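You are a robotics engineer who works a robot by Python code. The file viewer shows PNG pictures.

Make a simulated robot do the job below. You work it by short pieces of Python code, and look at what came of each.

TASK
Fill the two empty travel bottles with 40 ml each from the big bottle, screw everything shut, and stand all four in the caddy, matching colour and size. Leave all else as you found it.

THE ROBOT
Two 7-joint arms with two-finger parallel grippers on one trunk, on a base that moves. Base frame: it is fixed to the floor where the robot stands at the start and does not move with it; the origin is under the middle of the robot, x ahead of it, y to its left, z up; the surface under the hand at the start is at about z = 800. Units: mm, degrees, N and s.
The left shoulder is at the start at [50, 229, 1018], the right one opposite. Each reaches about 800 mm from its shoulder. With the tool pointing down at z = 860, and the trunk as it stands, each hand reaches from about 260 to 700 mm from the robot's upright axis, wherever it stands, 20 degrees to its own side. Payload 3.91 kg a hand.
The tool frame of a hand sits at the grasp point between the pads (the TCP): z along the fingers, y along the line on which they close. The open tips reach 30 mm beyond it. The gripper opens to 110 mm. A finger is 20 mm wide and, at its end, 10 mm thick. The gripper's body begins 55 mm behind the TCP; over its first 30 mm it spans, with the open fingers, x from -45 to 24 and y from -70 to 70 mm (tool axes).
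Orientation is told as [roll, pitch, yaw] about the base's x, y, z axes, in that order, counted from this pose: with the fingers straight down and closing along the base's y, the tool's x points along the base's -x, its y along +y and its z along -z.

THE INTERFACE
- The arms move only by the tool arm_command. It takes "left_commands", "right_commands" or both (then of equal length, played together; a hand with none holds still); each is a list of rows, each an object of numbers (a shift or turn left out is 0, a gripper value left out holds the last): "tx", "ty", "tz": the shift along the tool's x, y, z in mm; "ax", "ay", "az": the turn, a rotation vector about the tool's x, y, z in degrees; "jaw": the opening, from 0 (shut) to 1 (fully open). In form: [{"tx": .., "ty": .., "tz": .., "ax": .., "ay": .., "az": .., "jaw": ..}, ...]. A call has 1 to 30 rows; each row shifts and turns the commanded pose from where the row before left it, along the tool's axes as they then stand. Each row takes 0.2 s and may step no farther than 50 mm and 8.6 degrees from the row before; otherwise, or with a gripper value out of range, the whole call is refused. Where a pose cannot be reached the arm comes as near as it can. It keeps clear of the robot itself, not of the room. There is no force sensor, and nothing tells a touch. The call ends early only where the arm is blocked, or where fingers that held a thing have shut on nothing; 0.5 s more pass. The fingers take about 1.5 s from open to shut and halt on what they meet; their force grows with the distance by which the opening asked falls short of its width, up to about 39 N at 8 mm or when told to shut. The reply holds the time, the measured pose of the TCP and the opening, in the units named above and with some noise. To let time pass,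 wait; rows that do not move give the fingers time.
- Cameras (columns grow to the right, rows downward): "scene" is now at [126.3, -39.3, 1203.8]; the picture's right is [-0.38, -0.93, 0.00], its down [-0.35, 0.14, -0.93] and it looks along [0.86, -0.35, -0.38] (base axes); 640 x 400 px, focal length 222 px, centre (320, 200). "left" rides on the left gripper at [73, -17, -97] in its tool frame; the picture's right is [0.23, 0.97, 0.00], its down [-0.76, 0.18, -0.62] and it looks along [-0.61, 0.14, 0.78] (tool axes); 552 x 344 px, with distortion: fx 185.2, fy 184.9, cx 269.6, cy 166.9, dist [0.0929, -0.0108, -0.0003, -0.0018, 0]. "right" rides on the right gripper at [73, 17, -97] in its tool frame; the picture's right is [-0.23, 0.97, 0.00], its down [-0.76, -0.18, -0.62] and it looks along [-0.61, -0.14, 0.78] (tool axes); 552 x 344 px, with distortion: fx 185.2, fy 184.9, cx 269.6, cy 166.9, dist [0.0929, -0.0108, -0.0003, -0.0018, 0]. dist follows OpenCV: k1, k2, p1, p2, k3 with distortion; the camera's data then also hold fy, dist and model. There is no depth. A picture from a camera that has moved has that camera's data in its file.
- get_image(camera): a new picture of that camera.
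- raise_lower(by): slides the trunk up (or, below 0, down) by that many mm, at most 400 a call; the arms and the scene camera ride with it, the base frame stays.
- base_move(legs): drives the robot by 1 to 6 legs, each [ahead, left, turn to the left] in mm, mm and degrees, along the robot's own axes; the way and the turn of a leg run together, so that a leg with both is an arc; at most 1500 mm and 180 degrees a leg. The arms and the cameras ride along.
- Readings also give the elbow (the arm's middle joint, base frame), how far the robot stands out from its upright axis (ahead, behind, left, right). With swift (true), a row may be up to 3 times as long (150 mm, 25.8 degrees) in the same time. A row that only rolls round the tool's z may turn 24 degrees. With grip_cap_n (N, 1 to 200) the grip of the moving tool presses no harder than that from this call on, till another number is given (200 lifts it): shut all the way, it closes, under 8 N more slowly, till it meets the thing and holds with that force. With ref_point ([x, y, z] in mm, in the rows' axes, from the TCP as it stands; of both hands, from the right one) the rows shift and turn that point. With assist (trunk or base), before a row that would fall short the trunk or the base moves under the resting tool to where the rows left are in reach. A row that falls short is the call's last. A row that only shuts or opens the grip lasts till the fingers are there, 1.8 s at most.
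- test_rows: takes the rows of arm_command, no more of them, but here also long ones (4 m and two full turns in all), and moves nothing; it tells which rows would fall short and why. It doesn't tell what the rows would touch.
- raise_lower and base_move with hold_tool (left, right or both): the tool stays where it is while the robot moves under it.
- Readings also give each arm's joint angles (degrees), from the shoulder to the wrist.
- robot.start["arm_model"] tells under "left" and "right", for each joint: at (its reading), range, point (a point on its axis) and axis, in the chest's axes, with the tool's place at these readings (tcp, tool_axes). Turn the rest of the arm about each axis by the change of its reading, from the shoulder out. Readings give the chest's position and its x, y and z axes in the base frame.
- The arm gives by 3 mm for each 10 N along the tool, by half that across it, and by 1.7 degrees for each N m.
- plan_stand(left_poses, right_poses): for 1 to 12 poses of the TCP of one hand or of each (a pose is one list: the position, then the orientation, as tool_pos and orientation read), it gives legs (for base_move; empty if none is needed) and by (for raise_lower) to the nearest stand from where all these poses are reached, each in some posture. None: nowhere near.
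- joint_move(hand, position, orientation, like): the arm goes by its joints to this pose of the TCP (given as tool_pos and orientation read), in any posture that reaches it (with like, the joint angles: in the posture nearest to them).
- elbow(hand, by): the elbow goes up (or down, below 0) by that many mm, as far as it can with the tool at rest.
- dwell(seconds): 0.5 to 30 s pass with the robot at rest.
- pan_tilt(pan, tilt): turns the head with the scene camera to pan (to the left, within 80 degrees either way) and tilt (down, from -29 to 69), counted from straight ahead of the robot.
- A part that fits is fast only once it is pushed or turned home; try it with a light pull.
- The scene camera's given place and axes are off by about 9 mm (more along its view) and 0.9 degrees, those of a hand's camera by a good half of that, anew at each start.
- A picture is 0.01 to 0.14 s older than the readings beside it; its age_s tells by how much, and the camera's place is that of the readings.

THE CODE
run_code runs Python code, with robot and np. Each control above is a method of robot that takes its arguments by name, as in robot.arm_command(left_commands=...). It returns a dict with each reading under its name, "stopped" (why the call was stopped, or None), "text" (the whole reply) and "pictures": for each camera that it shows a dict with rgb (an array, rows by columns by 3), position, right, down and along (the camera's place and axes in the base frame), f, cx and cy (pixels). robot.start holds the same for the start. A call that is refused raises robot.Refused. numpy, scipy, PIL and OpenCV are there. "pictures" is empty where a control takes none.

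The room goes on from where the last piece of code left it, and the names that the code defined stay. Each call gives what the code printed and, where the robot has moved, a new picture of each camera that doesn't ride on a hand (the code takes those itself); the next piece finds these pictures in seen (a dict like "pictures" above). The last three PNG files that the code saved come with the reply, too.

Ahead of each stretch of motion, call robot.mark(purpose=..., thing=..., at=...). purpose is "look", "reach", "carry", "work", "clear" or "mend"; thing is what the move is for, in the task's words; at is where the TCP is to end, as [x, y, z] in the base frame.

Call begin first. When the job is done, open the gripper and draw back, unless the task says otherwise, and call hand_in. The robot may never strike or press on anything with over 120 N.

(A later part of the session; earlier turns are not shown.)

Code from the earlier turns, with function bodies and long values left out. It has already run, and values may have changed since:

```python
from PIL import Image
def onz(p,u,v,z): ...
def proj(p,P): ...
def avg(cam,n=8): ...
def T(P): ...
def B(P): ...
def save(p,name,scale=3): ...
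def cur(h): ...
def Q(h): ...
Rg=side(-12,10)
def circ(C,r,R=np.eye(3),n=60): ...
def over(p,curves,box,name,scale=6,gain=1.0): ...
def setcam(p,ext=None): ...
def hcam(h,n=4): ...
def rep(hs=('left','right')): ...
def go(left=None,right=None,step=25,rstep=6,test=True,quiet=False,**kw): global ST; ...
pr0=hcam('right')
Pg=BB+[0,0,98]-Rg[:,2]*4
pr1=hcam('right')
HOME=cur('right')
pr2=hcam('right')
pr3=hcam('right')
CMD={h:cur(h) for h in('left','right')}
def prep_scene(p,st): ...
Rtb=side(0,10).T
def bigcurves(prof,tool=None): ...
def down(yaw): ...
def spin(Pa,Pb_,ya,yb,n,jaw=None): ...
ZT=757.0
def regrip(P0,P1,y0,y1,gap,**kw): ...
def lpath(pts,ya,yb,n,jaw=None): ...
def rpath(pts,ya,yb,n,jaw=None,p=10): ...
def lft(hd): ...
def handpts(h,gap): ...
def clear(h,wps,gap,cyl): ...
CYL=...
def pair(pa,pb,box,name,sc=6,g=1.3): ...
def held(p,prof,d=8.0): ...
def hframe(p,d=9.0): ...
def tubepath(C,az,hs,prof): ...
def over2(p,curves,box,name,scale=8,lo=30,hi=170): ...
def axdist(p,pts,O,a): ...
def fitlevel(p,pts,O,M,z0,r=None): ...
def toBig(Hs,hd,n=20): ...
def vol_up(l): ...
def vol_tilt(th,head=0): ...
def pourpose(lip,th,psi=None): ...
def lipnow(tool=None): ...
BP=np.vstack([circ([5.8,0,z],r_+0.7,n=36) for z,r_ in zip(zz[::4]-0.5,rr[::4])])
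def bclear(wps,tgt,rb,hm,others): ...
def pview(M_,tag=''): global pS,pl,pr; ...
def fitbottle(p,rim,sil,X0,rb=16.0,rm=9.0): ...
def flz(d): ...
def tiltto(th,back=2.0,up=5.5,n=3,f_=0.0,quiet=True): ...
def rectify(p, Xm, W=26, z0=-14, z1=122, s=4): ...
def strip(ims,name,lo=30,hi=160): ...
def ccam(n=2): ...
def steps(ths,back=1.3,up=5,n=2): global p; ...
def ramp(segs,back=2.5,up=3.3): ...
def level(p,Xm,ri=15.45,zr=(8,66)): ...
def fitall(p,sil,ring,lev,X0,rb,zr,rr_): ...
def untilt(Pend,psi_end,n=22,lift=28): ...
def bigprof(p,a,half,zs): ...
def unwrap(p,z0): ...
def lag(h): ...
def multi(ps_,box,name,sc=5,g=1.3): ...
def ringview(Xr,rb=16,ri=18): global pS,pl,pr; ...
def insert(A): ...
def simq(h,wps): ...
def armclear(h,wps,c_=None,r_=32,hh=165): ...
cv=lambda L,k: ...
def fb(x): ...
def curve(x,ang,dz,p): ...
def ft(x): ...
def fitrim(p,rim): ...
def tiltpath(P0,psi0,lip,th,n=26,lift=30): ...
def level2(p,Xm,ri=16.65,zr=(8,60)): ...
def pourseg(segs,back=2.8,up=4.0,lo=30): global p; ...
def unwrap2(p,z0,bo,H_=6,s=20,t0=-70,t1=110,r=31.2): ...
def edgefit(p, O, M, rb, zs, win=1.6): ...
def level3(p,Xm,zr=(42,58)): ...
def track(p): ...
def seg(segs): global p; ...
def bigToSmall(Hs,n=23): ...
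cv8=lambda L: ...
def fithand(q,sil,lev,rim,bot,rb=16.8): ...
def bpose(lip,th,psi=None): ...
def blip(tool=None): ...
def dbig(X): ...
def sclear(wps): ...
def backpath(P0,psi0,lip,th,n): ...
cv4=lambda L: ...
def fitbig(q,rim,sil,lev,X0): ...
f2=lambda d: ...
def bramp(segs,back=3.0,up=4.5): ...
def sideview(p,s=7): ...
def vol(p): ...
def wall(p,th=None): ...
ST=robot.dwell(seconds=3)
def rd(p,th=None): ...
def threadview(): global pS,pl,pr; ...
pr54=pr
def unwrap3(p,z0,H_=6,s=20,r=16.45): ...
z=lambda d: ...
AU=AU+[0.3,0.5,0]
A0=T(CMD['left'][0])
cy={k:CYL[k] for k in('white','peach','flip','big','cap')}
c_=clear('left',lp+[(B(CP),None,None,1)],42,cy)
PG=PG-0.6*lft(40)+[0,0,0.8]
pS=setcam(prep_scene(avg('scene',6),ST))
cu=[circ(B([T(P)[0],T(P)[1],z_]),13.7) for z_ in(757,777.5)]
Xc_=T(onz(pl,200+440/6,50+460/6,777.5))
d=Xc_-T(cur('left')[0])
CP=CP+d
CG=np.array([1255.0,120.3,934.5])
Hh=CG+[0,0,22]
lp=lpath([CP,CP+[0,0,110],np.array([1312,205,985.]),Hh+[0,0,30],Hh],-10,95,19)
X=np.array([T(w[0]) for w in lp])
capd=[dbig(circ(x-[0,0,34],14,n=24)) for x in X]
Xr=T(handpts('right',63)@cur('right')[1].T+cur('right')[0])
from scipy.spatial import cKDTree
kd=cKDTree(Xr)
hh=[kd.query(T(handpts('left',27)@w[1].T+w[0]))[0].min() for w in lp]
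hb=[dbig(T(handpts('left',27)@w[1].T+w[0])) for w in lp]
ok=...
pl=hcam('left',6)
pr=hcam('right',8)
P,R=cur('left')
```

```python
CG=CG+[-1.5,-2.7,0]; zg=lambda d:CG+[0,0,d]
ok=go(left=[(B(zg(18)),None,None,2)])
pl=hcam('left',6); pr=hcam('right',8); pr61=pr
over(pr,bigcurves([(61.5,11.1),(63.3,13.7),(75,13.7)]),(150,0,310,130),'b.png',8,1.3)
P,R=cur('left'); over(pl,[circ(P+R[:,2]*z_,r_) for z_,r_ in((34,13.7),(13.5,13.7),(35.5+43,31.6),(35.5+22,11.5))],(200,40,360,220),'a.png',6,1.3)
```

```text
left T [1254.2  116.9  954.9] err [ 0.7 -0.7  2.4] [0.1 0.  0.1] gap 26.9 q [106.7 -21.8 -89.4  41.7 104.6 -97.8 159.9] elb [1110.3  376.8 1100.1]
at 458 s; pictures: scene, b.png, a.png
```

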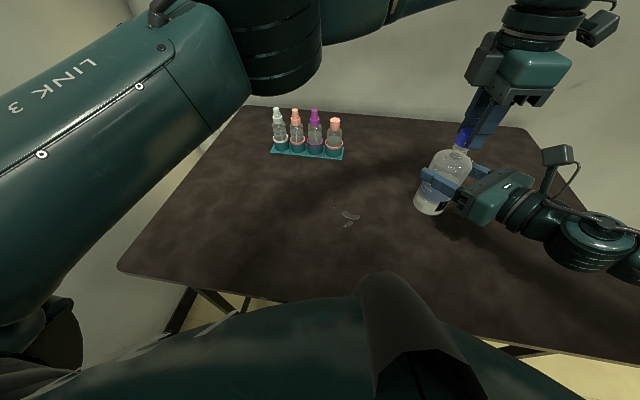

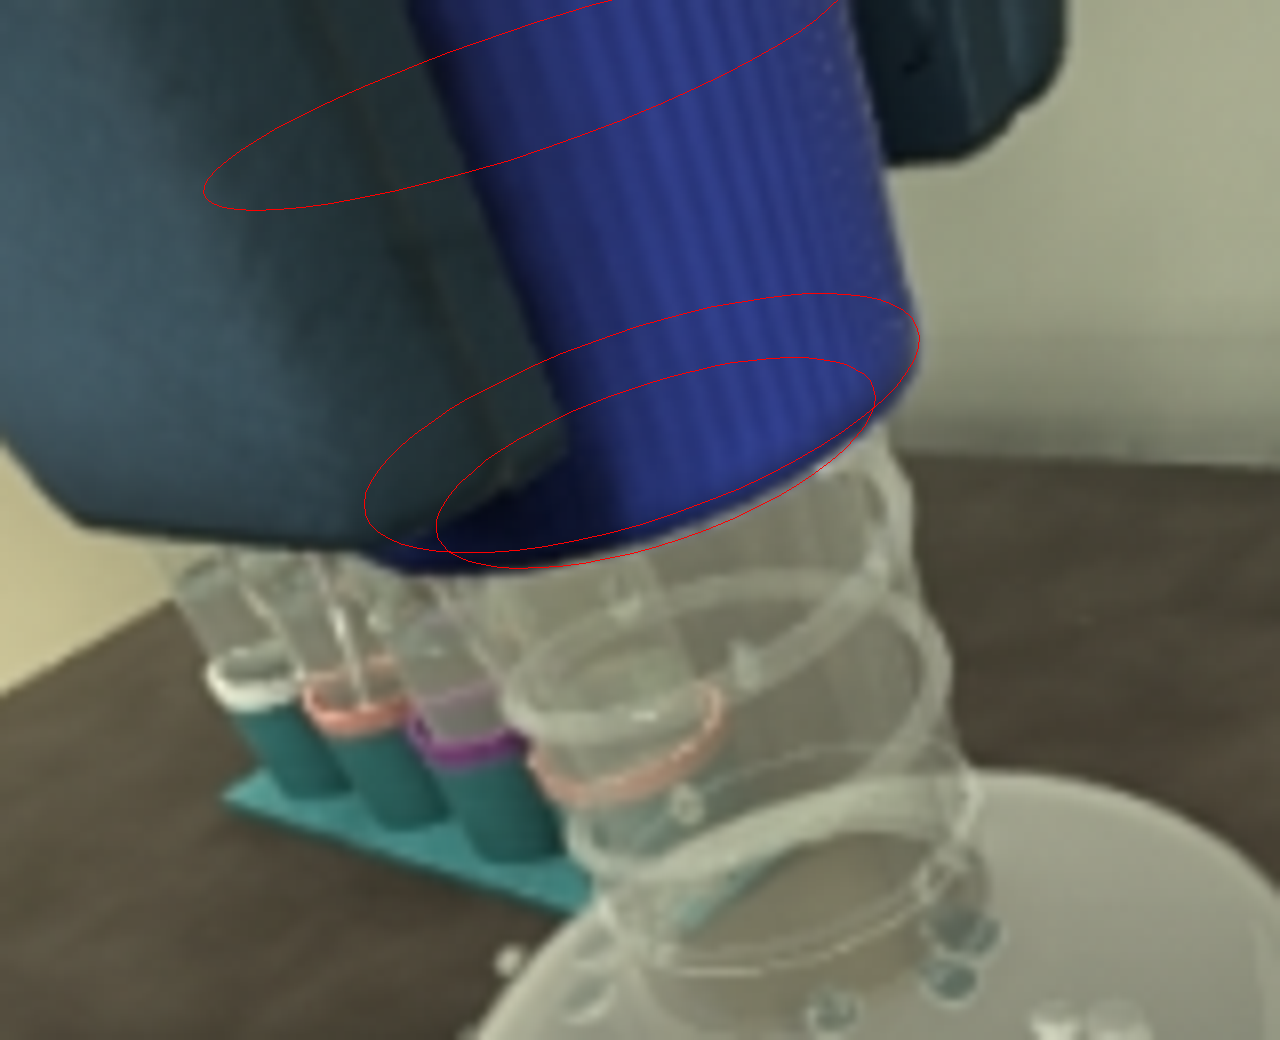

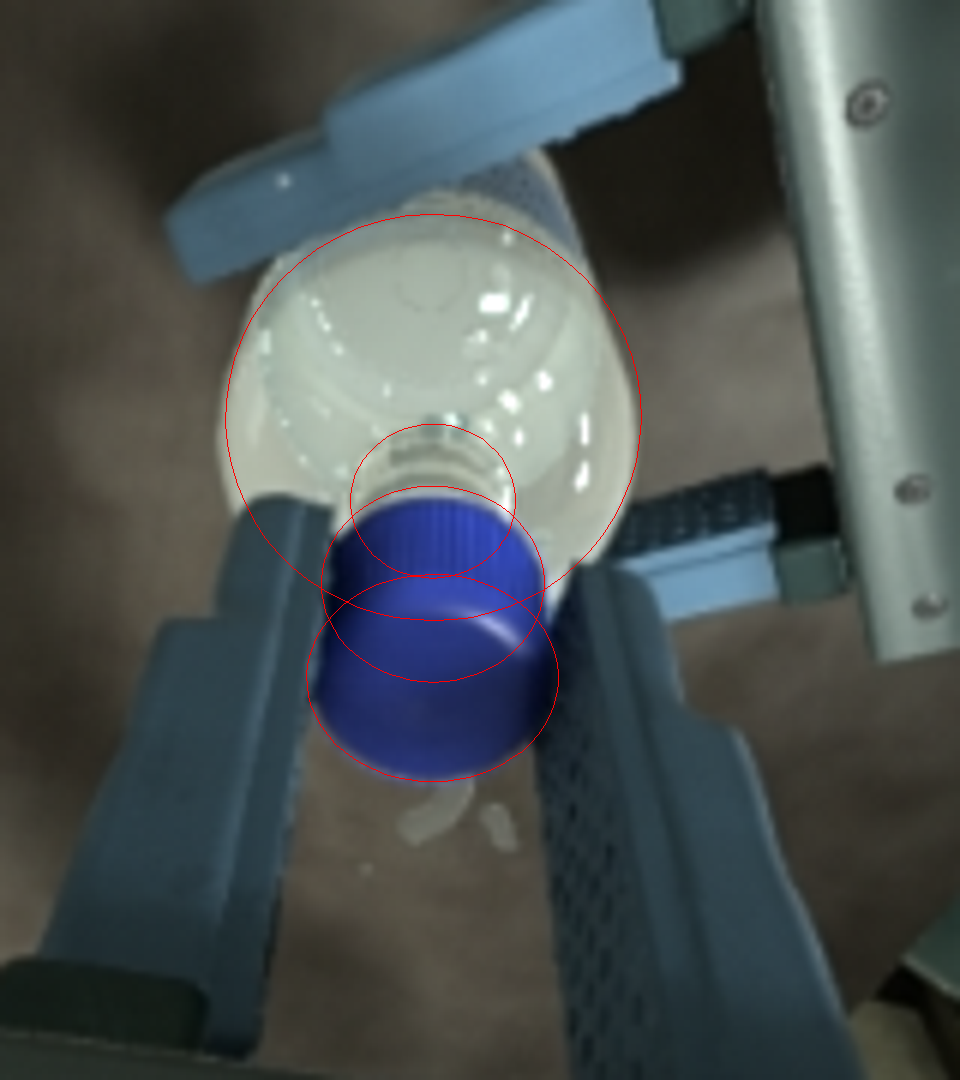

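```python
CG=CG+[0.3,0.2,0.5]
robot.mark(purpose='work',thing='cap of the big bottle',at=B(CG).tolist())
ok=go(left=[(B(zg(8)),None,None,2),(B(zg(4.1)),None,None,2)]); rep(['right']); pr62=hcam('right',4)
if cur('left')[0][2]-CMD['left'][0][2]<5:
    ok=go(left=spin(zg(4.1),zg(3.8),95,65,3)+spin(zg(3.8),zg(1.2),65,-225,13)); rep(['right']); print(lag('left'))
pl=hcam('left',6); pr=hcam('right',8); pr63=pr
multi([pr62,pr63],(170,0,310,140),'b.png',6,1.4); over(pl,[],(200,40,360,220),'a.png',5,1.3)
```

```text
left T [1254.5  117.5  940.6] err [ 0.7 -0.3  1.5] [-0.1 -0.   0.2] gap 26.9 q [105.3 -21.1 -89.9  43.3 103.9 -96.5 160.7] elb [1116.2  380.4 1089.6]
right T [1251.1  116.4  855.9] err [ 0.7  0.1 -1.7] [ 0.1 -0.1  0.5] gap 62.9 q [ 60.   73.3 -85.3 128.2 -32.5 -16.6 -76.1] elb [ 934.  -237.9  962.9]
left T [1256.6  118.4  937.9] err [2.8 0.6 1.7] [-0.1 -0.3  0.1] gap 26.9 q [ 101.   -21.2  -82.1   43.8   94.2  -99.9 -158.6] elb [1116.1  379.7 1075.7]
right T [1249.3  117.4  856.7] err [-1.1  1.1 -0.9] [ 0.1 -0.3  0.5] gap 62.9 q [ 59.7  73.4 -85.  128.3 -33.  -16.6 -75.9] elb [ 933.2 -238.8  967.3]
0.1002615455400891
at 463 s; pictures: scene, b.png, a.png
```

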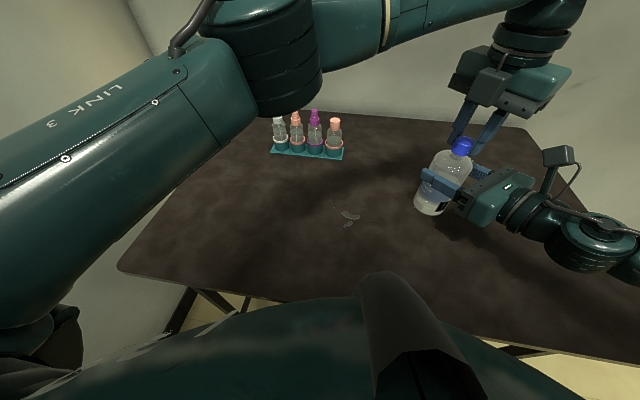

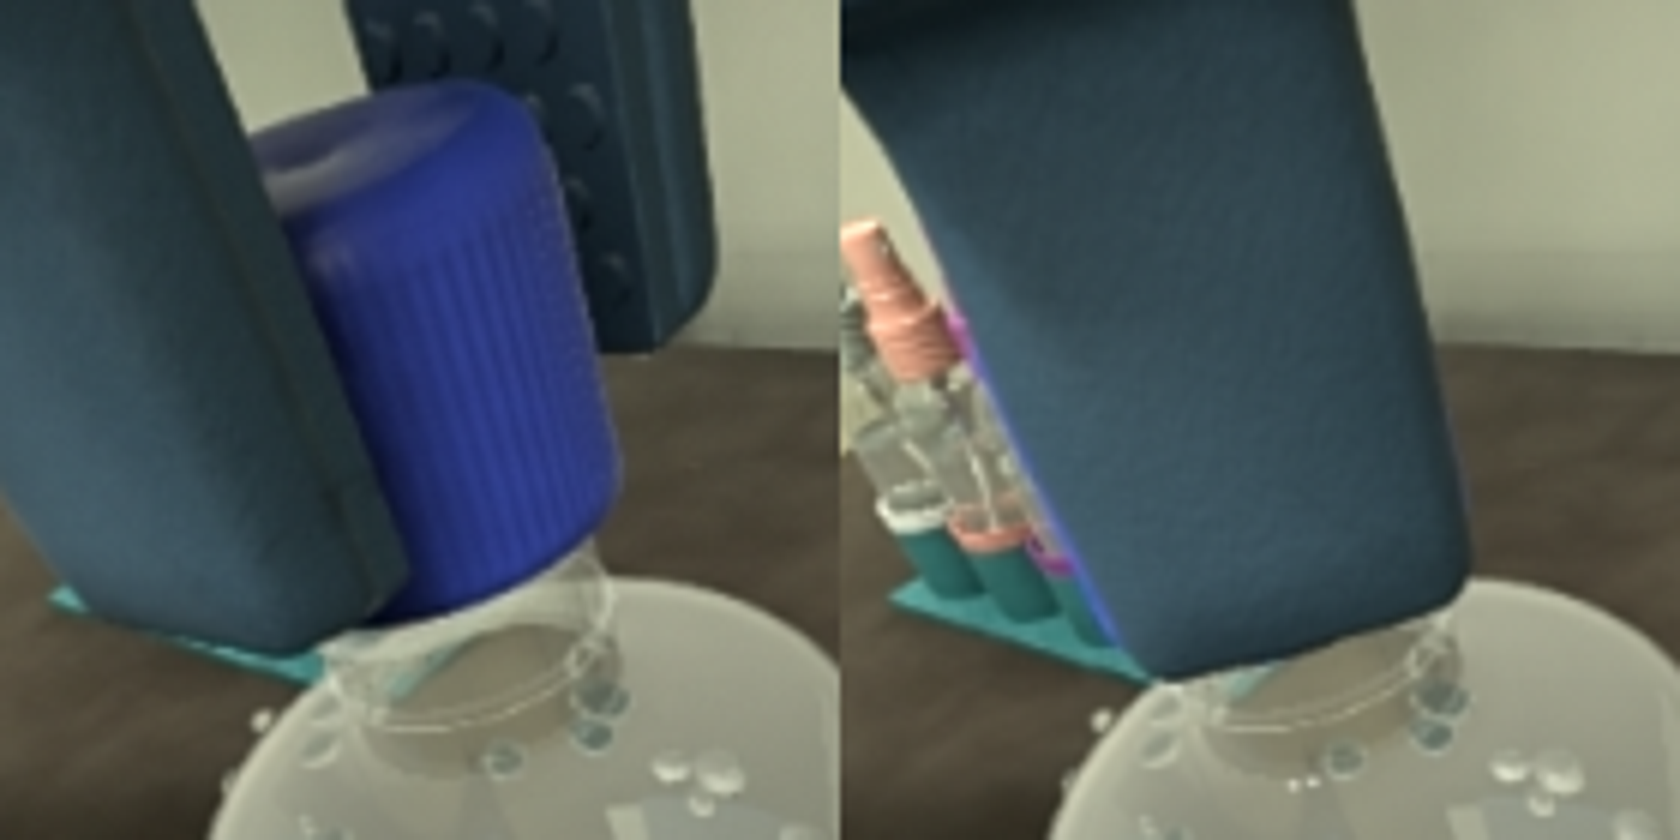

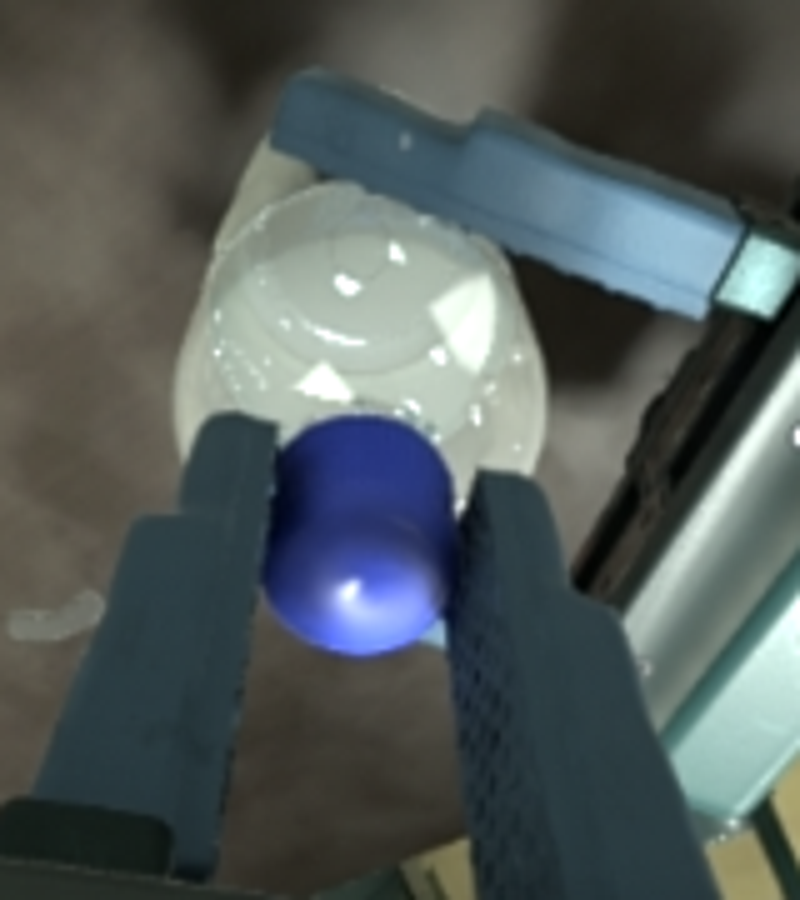

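```python
P0=zg(1.2); CG=CG+[0.6,0.2,0]
ok=regrip(P0,zg(1.5),-225,95,38); print(ok,lag('left')); rep(['right'])
prs=[hcam('right',3)]
y=-112; ok=go(left=spin(zg(1.5),zg(-0.3),95,y,10),quiet=True); print(y,round(lag('left'),2),round(lag('right'),2),cur('left')[0][2]); prs.append(hcam('right',3))
for i in range(2):
    go(left=spin(zg(-0.3),zg(-0.4),y,y-22,3),quiet=True); y-=22; print(y,round(lag('left'),2),round(lag('right'),2),cur('left')[0][2]); prs.append(hcam('right',3))
rep()
multi(prs,(190,0,300,135),'b.png',4,1.5)
multi([globals()[k] for k in('pr12','pr13','pr14')]+[prs[-1]],(190,0,300,135),'a.png',4,1.5)
```

```text
left T [1256.3  118.   937.9] err [1.9 0.  1.4] [0.2 0.3 0.4] gap 27.4 q [104.5 -21.3 -89.5  43.1 103.  -96.8 160.8] elb [1113.7  380.3 1089.8]
True 0.40052227876742263
right T [1251.9  116.9  856.9] err [ 1.5  0.6 -0.7] [ 0.1 -0.1  0.5] gap 62.9 q [ 59.9  73.2 -85.2 128.1 -32.7 -16.6 -76. ] elb [ 932.6 -237.8  964.2]
-112 0.5 -0.52 935.8
-134 0.8 -0.91 935.3
-156 1.4 -1.22 934.7
left T [1254.8  118.7  934.7] err [0.4 0.7 0.1] [0.5 0.2 1.4] gap 27.1 q [100.9 -21.6 -82.8  43.3  94.6 -99.9 -88.5] elb [1121.5  378.5 1073.6]
right T [1251.   115.7  856.1] err [ 0.6 -0.6 -1.5] [ 0.4 -0.1 -1.2] gap 62.9 q [ 60.   73.  -85.8 128.6 -31.8 -19.  -76.6] elb [ 933.4 -238.5  967.3]
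at 472 s; pictures: scene, b.png, a.png
```

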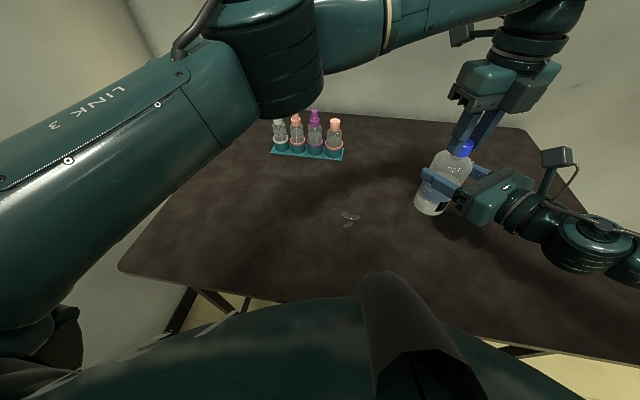

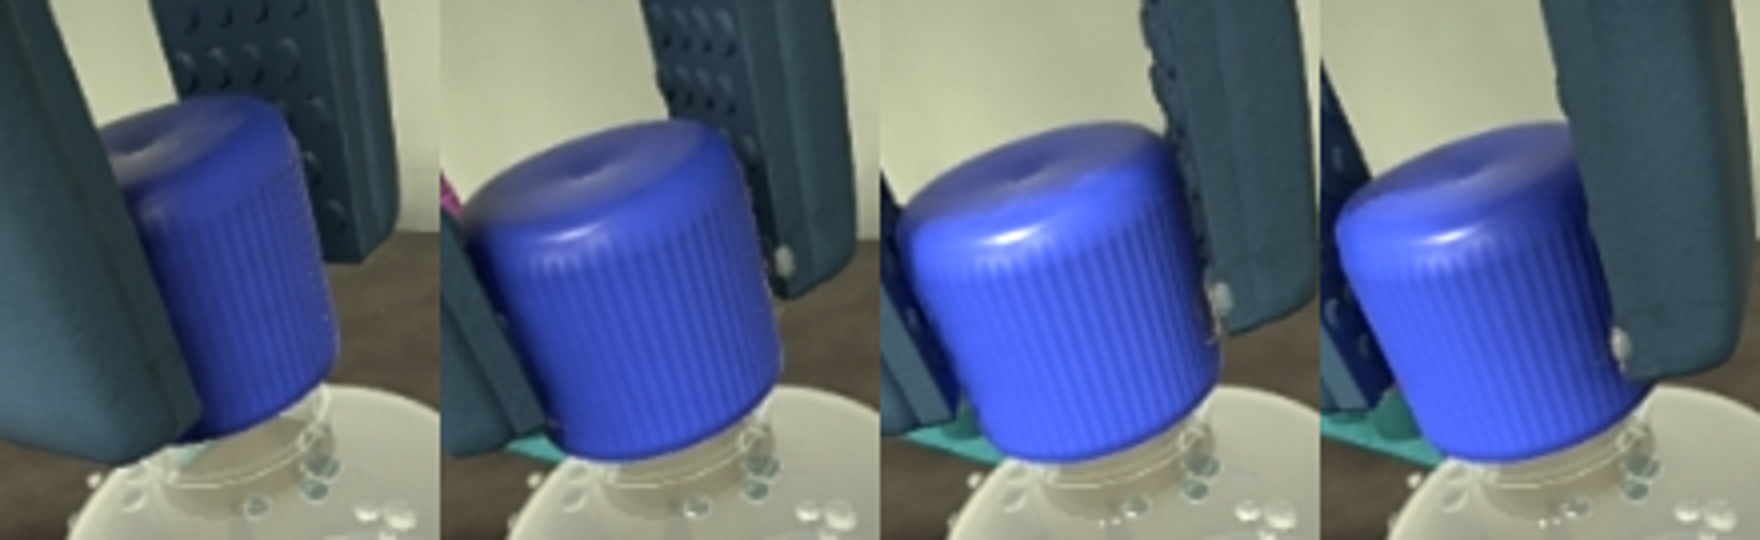

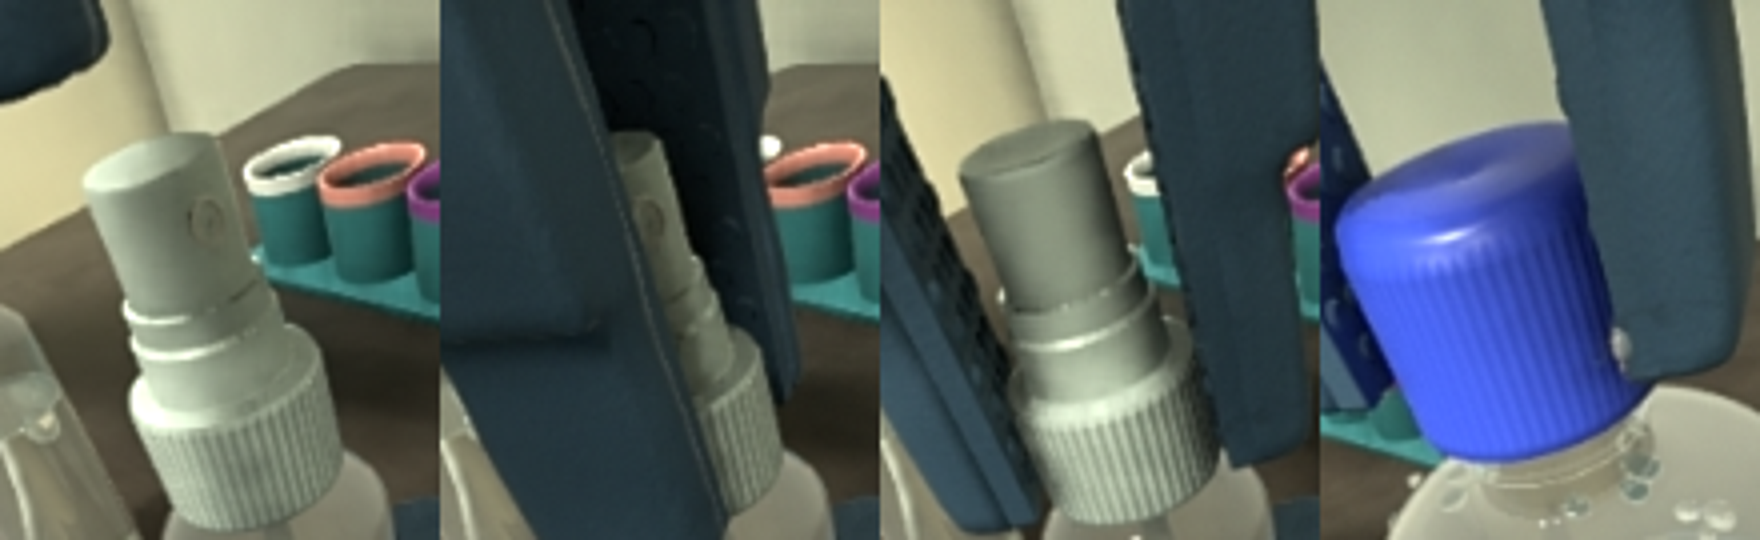

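```python
pr64=prs[2]
multi([globals()[k] for k in('pr3','pr6','pr7')]+[pr64],(190,0,300,135),'a.png',4,1.5)
for k in('pr0','pr1','pr2','pr3'):
    p_=globals()[k]; print(k,p_.get('tool',[None])[0],p_.get('gap'))
Image.fromarray(np.vstack([np.hstack([pr0['rgb'],pr1['rgb']]),np.hstack([pr2['rgb'],pr3['rgb']])])).resize((1656,1032),Image.BICUBIC).save('b.png')
save(robot.start['pictures']['scene'],'c.png',2)
print(HOME,Pg,Rg); print(ST['text']); print(robot.start['text'][:900])
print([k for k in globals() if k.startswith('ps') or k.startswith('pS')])
```

```text
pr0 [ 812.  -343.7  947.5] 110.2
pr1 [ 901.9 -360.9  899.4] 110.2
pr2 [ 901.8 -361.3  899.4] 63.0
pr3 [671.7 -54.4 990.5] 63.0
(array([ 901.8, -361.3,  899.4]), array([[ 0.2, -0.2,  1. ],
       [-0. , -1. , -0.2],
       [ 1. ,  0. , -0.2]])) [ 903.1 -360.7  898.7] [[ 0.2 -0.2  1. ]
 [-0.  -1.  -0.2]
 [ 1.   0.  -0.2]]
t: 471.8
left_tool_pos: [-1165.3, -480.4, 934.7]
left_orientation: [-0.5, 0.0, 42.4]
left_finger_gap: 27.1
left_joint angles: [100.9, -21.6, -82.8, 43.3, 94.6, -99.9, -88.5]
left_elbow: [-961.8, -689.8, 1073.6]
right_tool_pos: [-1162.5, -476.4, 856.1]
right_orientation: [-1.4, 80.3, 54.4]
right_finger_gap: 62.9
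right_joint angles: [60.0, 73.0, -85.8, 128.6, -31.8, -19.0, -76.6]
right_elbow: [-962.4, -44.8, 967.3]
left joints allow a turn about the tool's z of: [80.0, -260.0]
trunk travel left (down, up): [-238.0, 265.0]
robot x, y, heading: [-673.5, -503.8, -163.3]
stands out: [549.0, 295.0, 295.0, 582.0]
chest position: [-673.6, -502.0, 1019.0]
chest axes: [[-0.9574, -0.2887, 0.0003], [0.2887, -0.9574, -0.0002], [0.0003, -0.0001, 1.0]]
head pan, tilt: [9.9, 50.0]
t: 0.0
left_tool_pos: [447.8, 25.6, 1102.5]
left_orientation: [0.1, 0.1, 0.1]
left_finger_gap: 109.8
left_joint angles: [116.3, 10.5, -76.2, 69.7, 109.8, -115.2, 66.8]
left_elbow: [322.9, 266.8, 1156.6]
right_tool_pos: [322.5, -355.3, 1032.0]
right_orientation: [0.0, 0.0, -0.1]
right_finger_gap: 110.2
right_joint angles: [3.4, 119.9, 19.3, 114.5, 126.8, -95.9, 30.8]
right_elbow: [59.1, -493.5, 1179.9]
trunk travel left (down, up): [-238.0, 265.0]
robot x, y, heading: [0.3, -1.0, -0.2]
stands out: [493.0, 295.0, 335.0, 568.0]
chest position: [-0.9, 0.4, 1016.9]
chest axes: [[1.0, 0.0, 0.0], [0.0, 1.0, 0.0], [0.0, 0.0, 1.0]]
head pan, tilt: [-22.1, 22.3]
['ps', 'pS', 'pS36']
at 472 s; pictures: a.png, b.png, c.png
```

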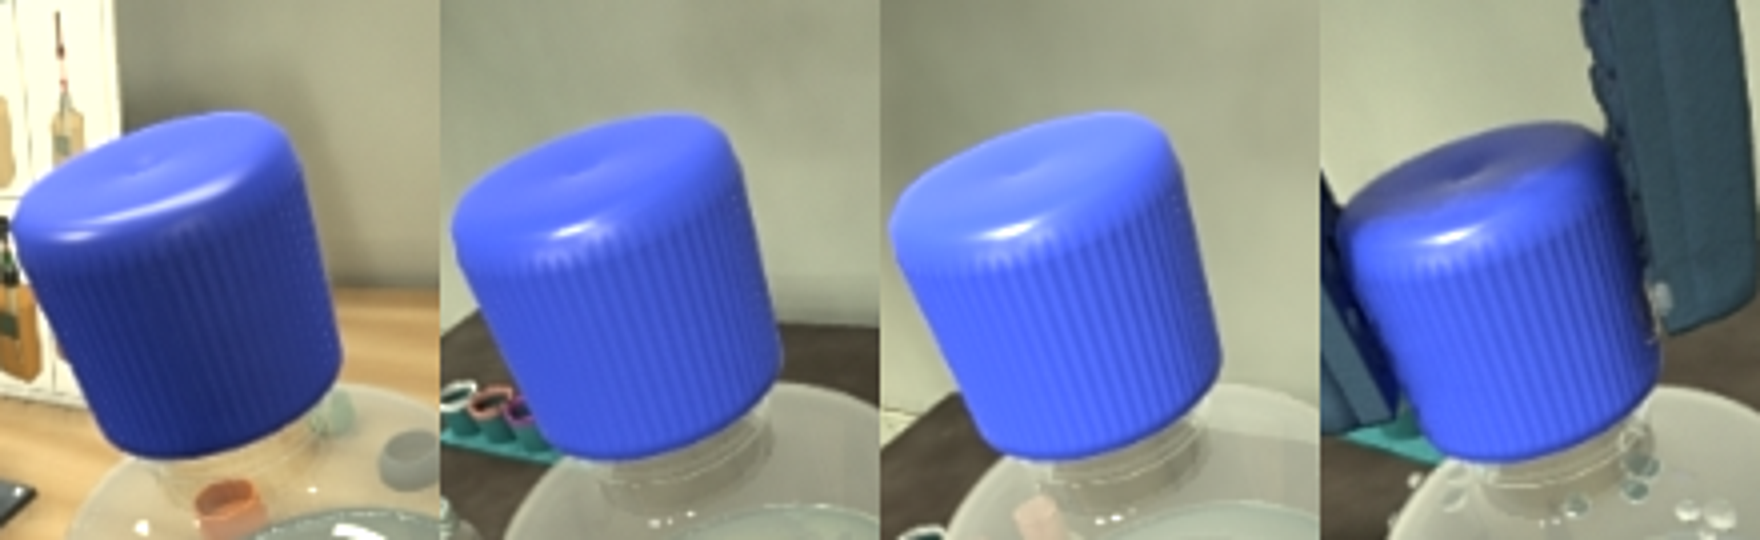

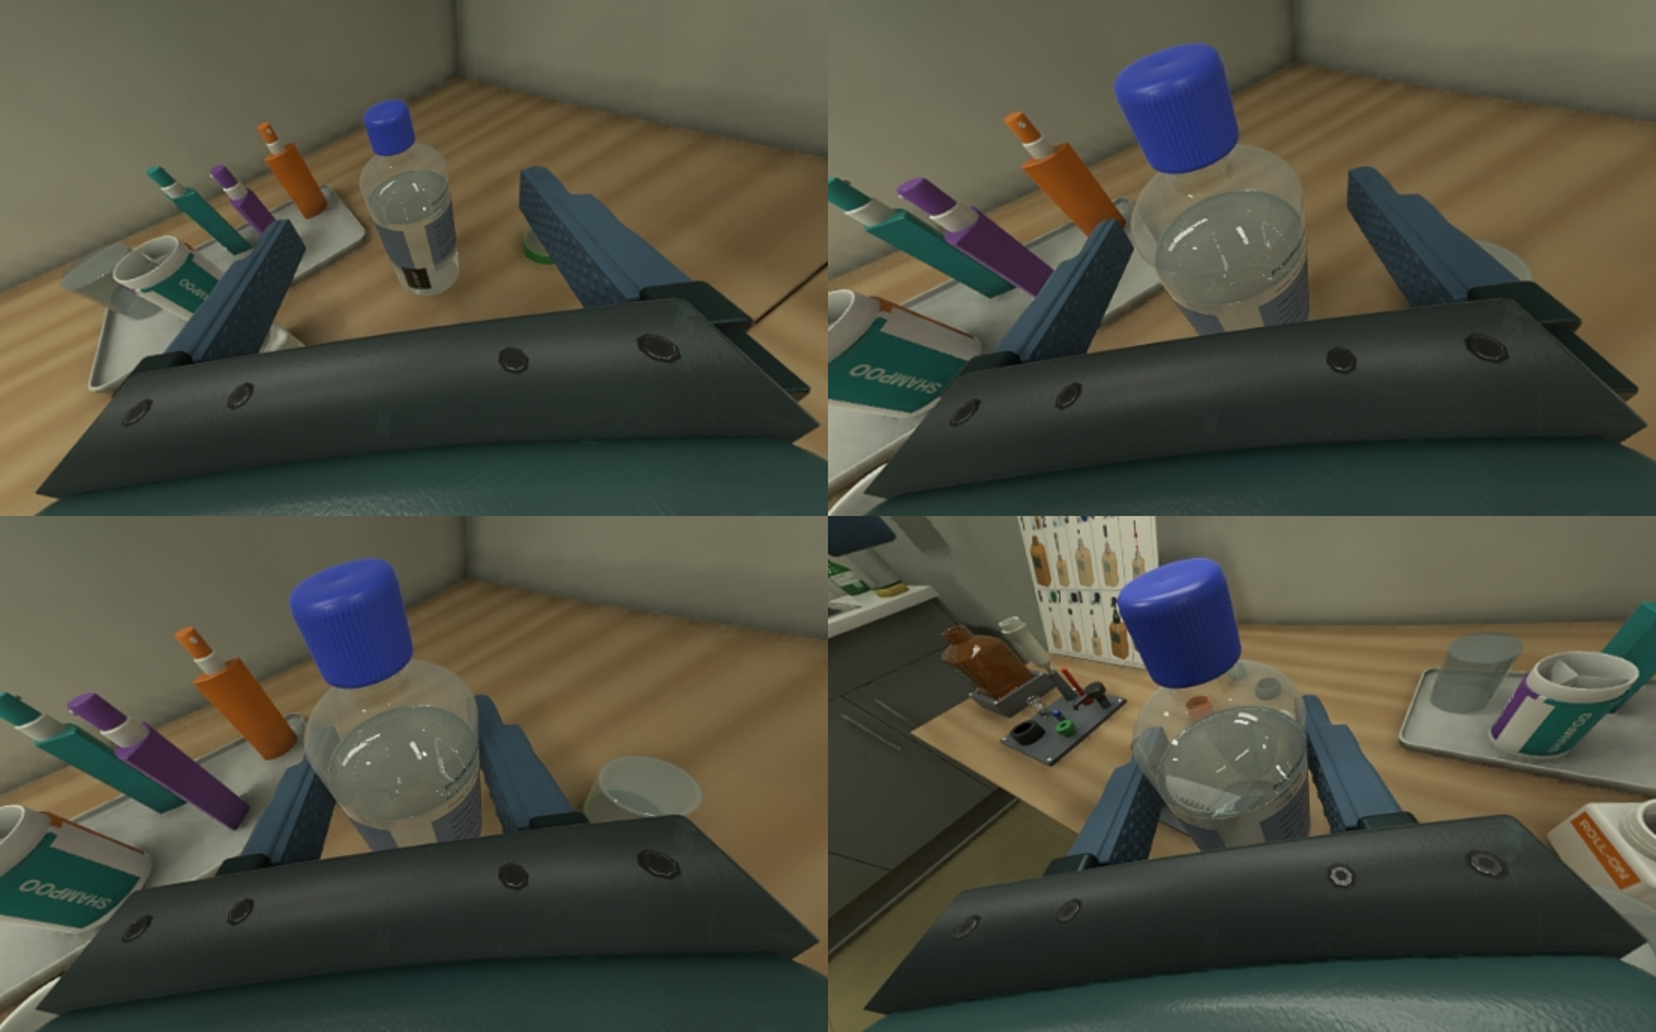

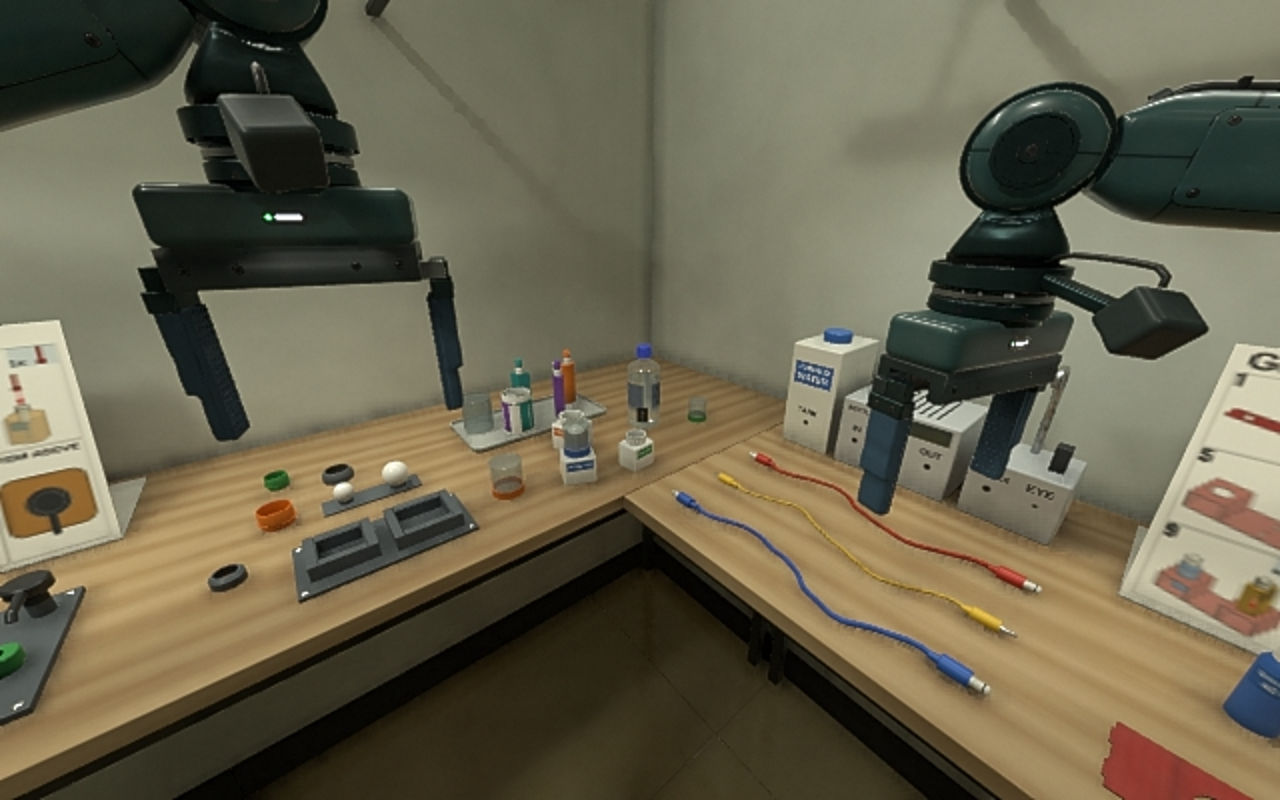

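```python
L0_=T(CMD['left'][0]); LT=np.array([1205,380,1095.]); RC=np.array([1251,115,994.])
lp=lpath([L0_,L0_+[0,0,60],np.array([1235,260,1070.]),LT],-156,-110,13)
rp=[(B(PG),None,None,4)]+rpath([PG,RC],40,35,10)
rr=[rp[0]]*4+rp[1:]
hh=[]
for a,b in zip(lp,rr):
    Rr=b[1] if b[1] is not None else CMD['right'][1]; Xr=np.vstack([handpts('right',63)@Rr.T+b[0],BP@(Rr@Rtb).T+b[0],circ(b[0]+Rr@Rtb@[6,0,66],13.7)])
    hh.append(round(cKDTree(Xr).query(handpts('left',50)@a[1].T+a[0])[0].min()))
print(hh)
if min(hh)>8:
    robot.mark(purpose='clear',thing='cap of the big bottle',at=B(LT).tolist())
    go(left=[(B(L0_),None,50,1)],quiet=True)
    robot.mark(purpose='carry',thing='big bottle, back to its place',at=HOME[0].tolist())
    ok=go(left=lp,right=rp); print(ok,ST['stands out'])
pr=hcam('right',8); pl=hcam('left',8); pS=setcam(prep_scene(avg('scene',10),ST)); pSend=pS
over(pS,[],(255,85,365,175),'a.png',10,1.2); over(pr54,[],(300,0,552,170),'b.png',5,1.3); pair(pr3,pr,(180,0,340,235),'c.png',4,1.2)
```

```text
[10, 20, 38, 56, 65, 79, 99, 122, 146, 166, 181, 194, 206]
left T [1204.1  378.9 1095.8] err [-0.9 -1.1  0.8] [-0.1  0.4  0.3] gap 49.9 q [ 129.5   26.4  -94.4   87.   125.5 -104.7  -45.5] elb [1063.8  633.  1197. ]
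right T [1251.1  115.3  993.7] err [ 0.1  0.3 -0.3] [ 0.1 -0.3  0.3] gap 62.9 q [  98.7   76.2  -97.6  136.9   22.5  -26.4 -108.1] elb [ 932.9 -242.4 1030.1]
True [510.0, 295.0, 412.0, 587.0]
at 476 s; pictures: scene, a.png, b.png, c.png
```

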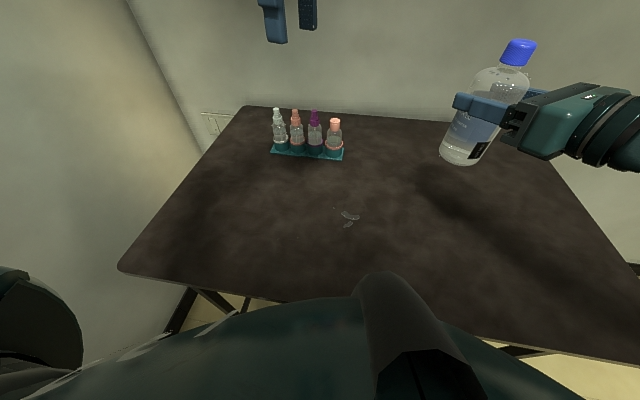

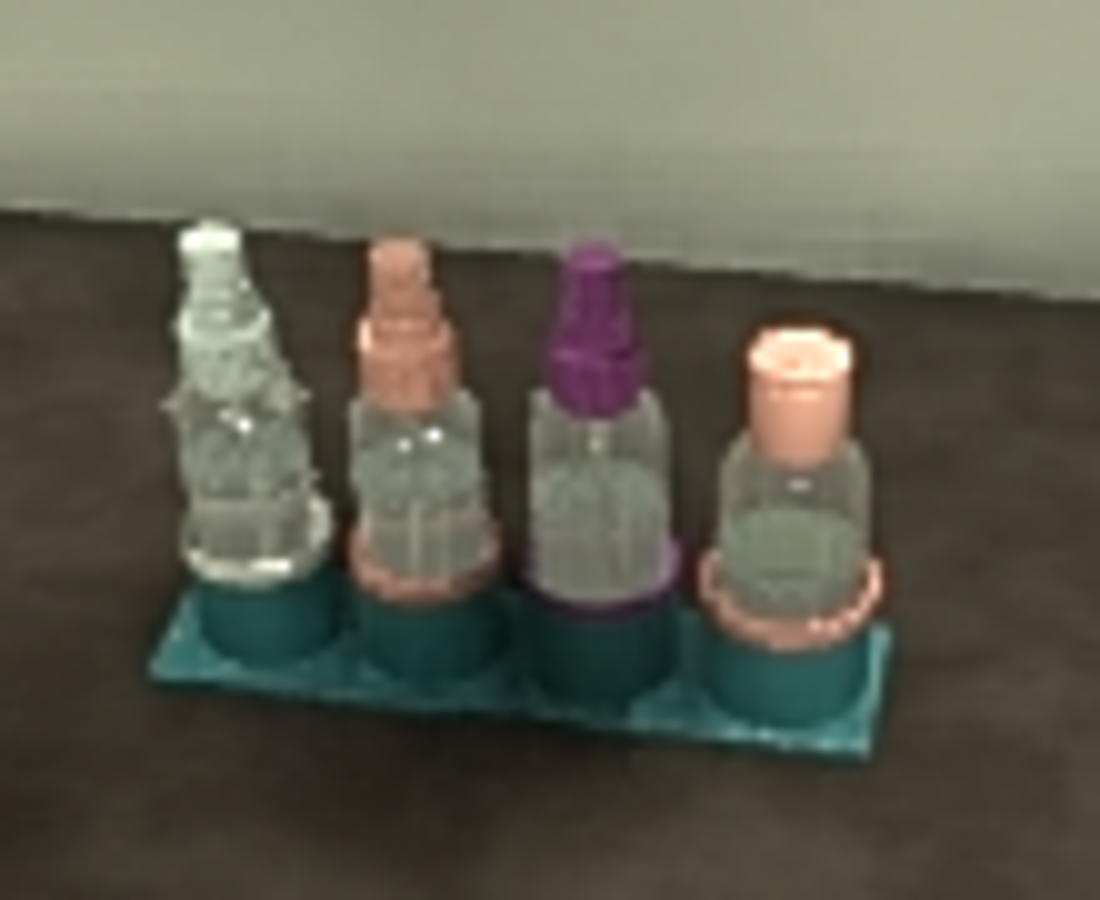

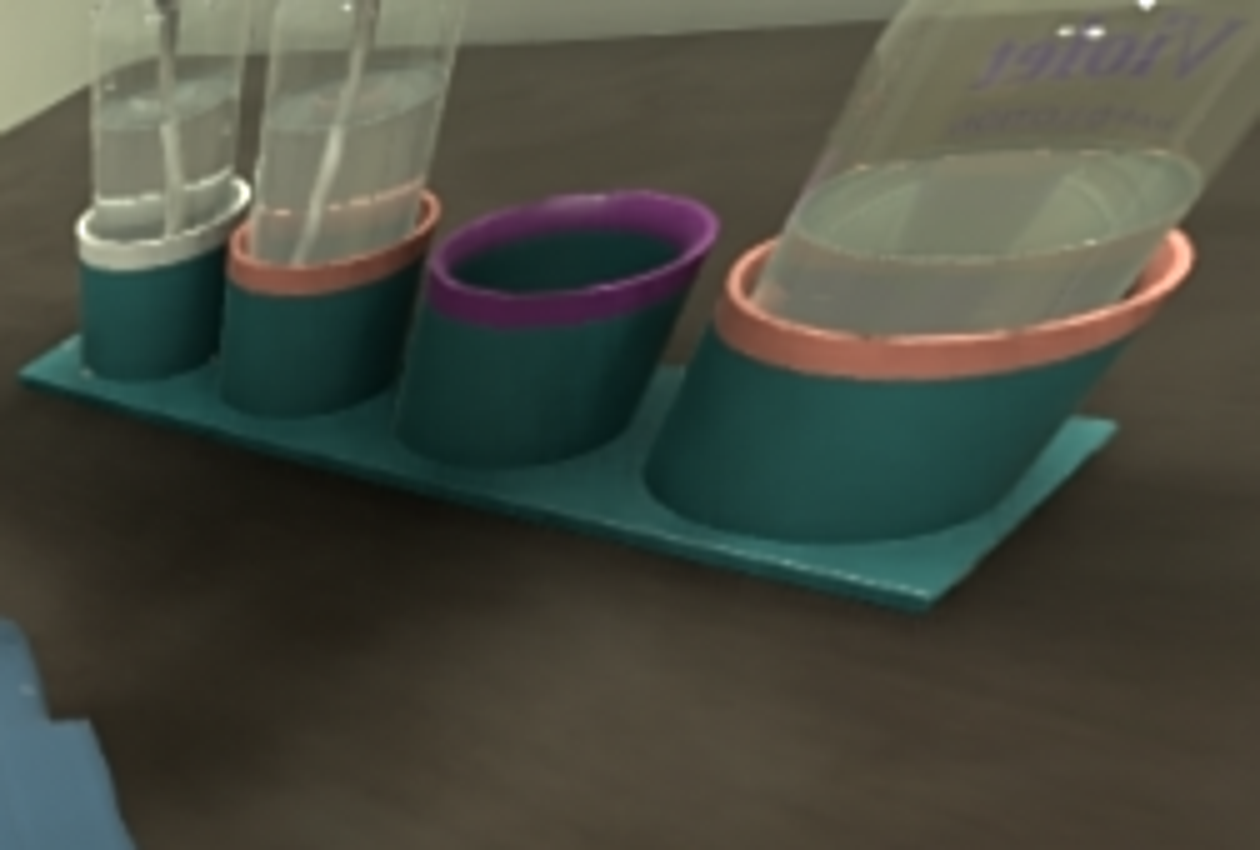

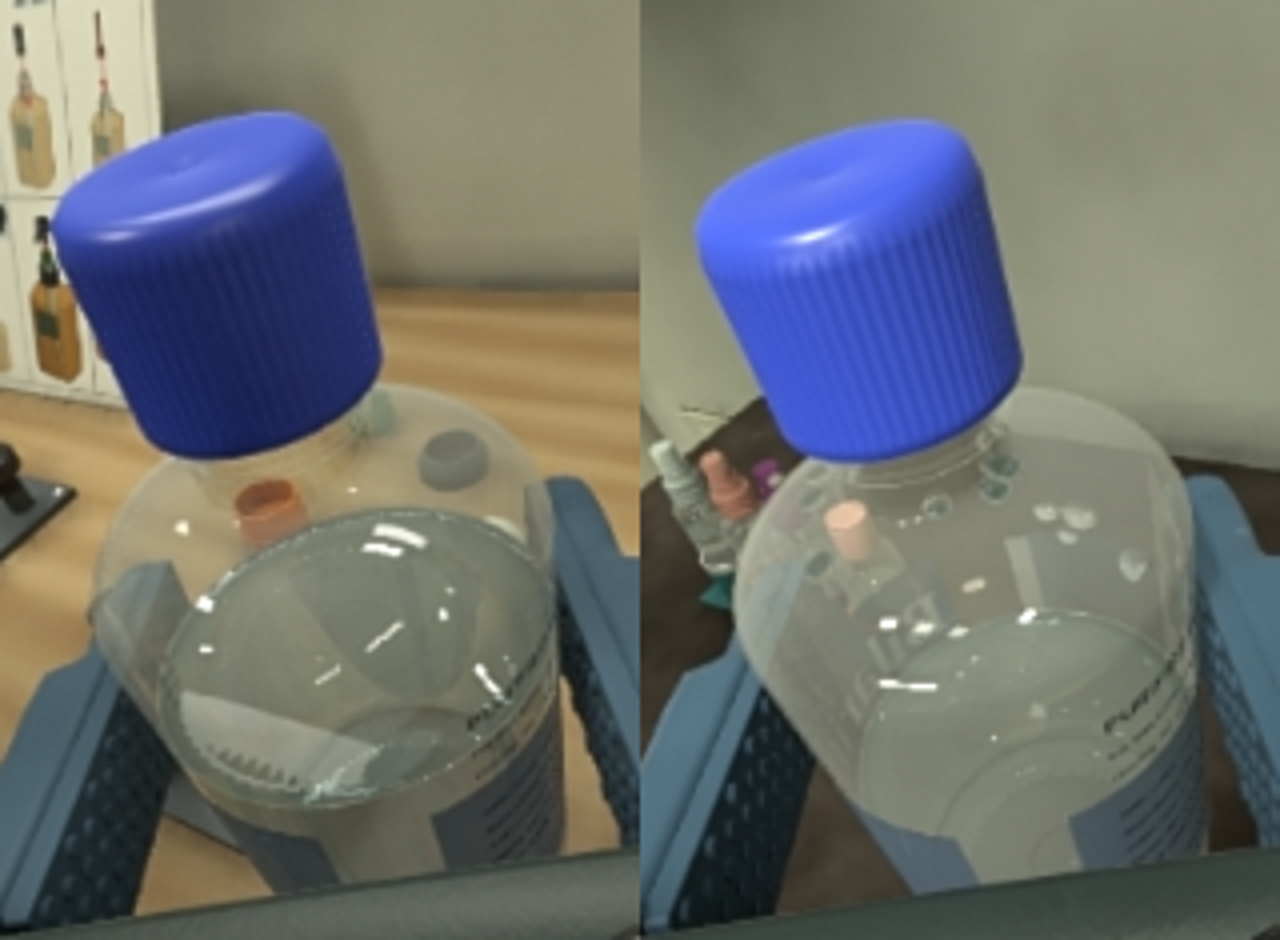

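```python
cands=[]
Xf=B([1396.6,347.5,835])
for k,p_ in list(globals().items()):
    if isinstance(p_,dict) and 'rgbf' in p_ and 'hand' in p_ and 'tool' in p_:
        d=Xf-p_['position']
        if d@p_['along']/np.linalg.norm(d)>0.5:
            u,v=proj(p_,Xf)[0]
            if 10<u<542 and 10<v<215: cands.append((round(np.linalg.norm(d)),k,round(u),round(v),round(np.degrees(np.arcsin(-d[2]/np.linalg.norm(d))))))
cands.sort(); print(cands[:30])
sel=[c for c in cands if c[4]<45][:24]
ims=[rectify(globals()[c[1]],[1396.6,347.5],W=24,z0=50,z1=108,s=5) for c in sel]
while len(ims)%6: ims.append(ims[-1]*0)
strip([np.vstack([np.hstack(ims[i:i+6]) for i in range(0,len(ims),6)])],'a.png',20,220)
```

```text
[(254, 'pl15', 61, 194, 28), (256, 'pl17', 65, 190, 29), (259, 'pl25', 73, 185, 30), (279, 'pW', 255, 64, 10), (280, 'pa', 254, 64, 9), (295, 'pl21', 153, 93, 56), (302, 'pl18', 120, 133, 44), (304, 'pl24', 123, 131, 44), (328, 'pl8', 414, 39, 59), (366, 'pl9', 30, 80, 41), (366, 'pr59', 217, 67, 17), (366, 'pr60', 218, 67, 17), (366, 'pr61', 218, 67, 17), (366, 'pr62', 218, 67, 17), (367, 'pr20', 215, 67, 17), (367, 'pr48', 218, 68, 17), (367, 'pr63', 219, 67, 17), (367, 'pr64', 214, 69, 17), (368, 'pr21', 216, 66, 17), (368, 'pr22', 217, 66, 17), (368, 'prA', 216, 66, 17), (368, 'prB', 216, 66, 17), (369, 'pr37', 218, 68, 17), (369, 'pr44', 218, 67, 17), (371, 'plA', 421, 205, 31), (371, 'pr8', 218, 73, 18), (372, 'pr51', 305, 90, 17), (372, 'pr52', 310, 88, 14), (373, 'q', 314, 84, 14), (374, 'p', 310, 87, 14)]
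at 476 s; pictures: a.png
```

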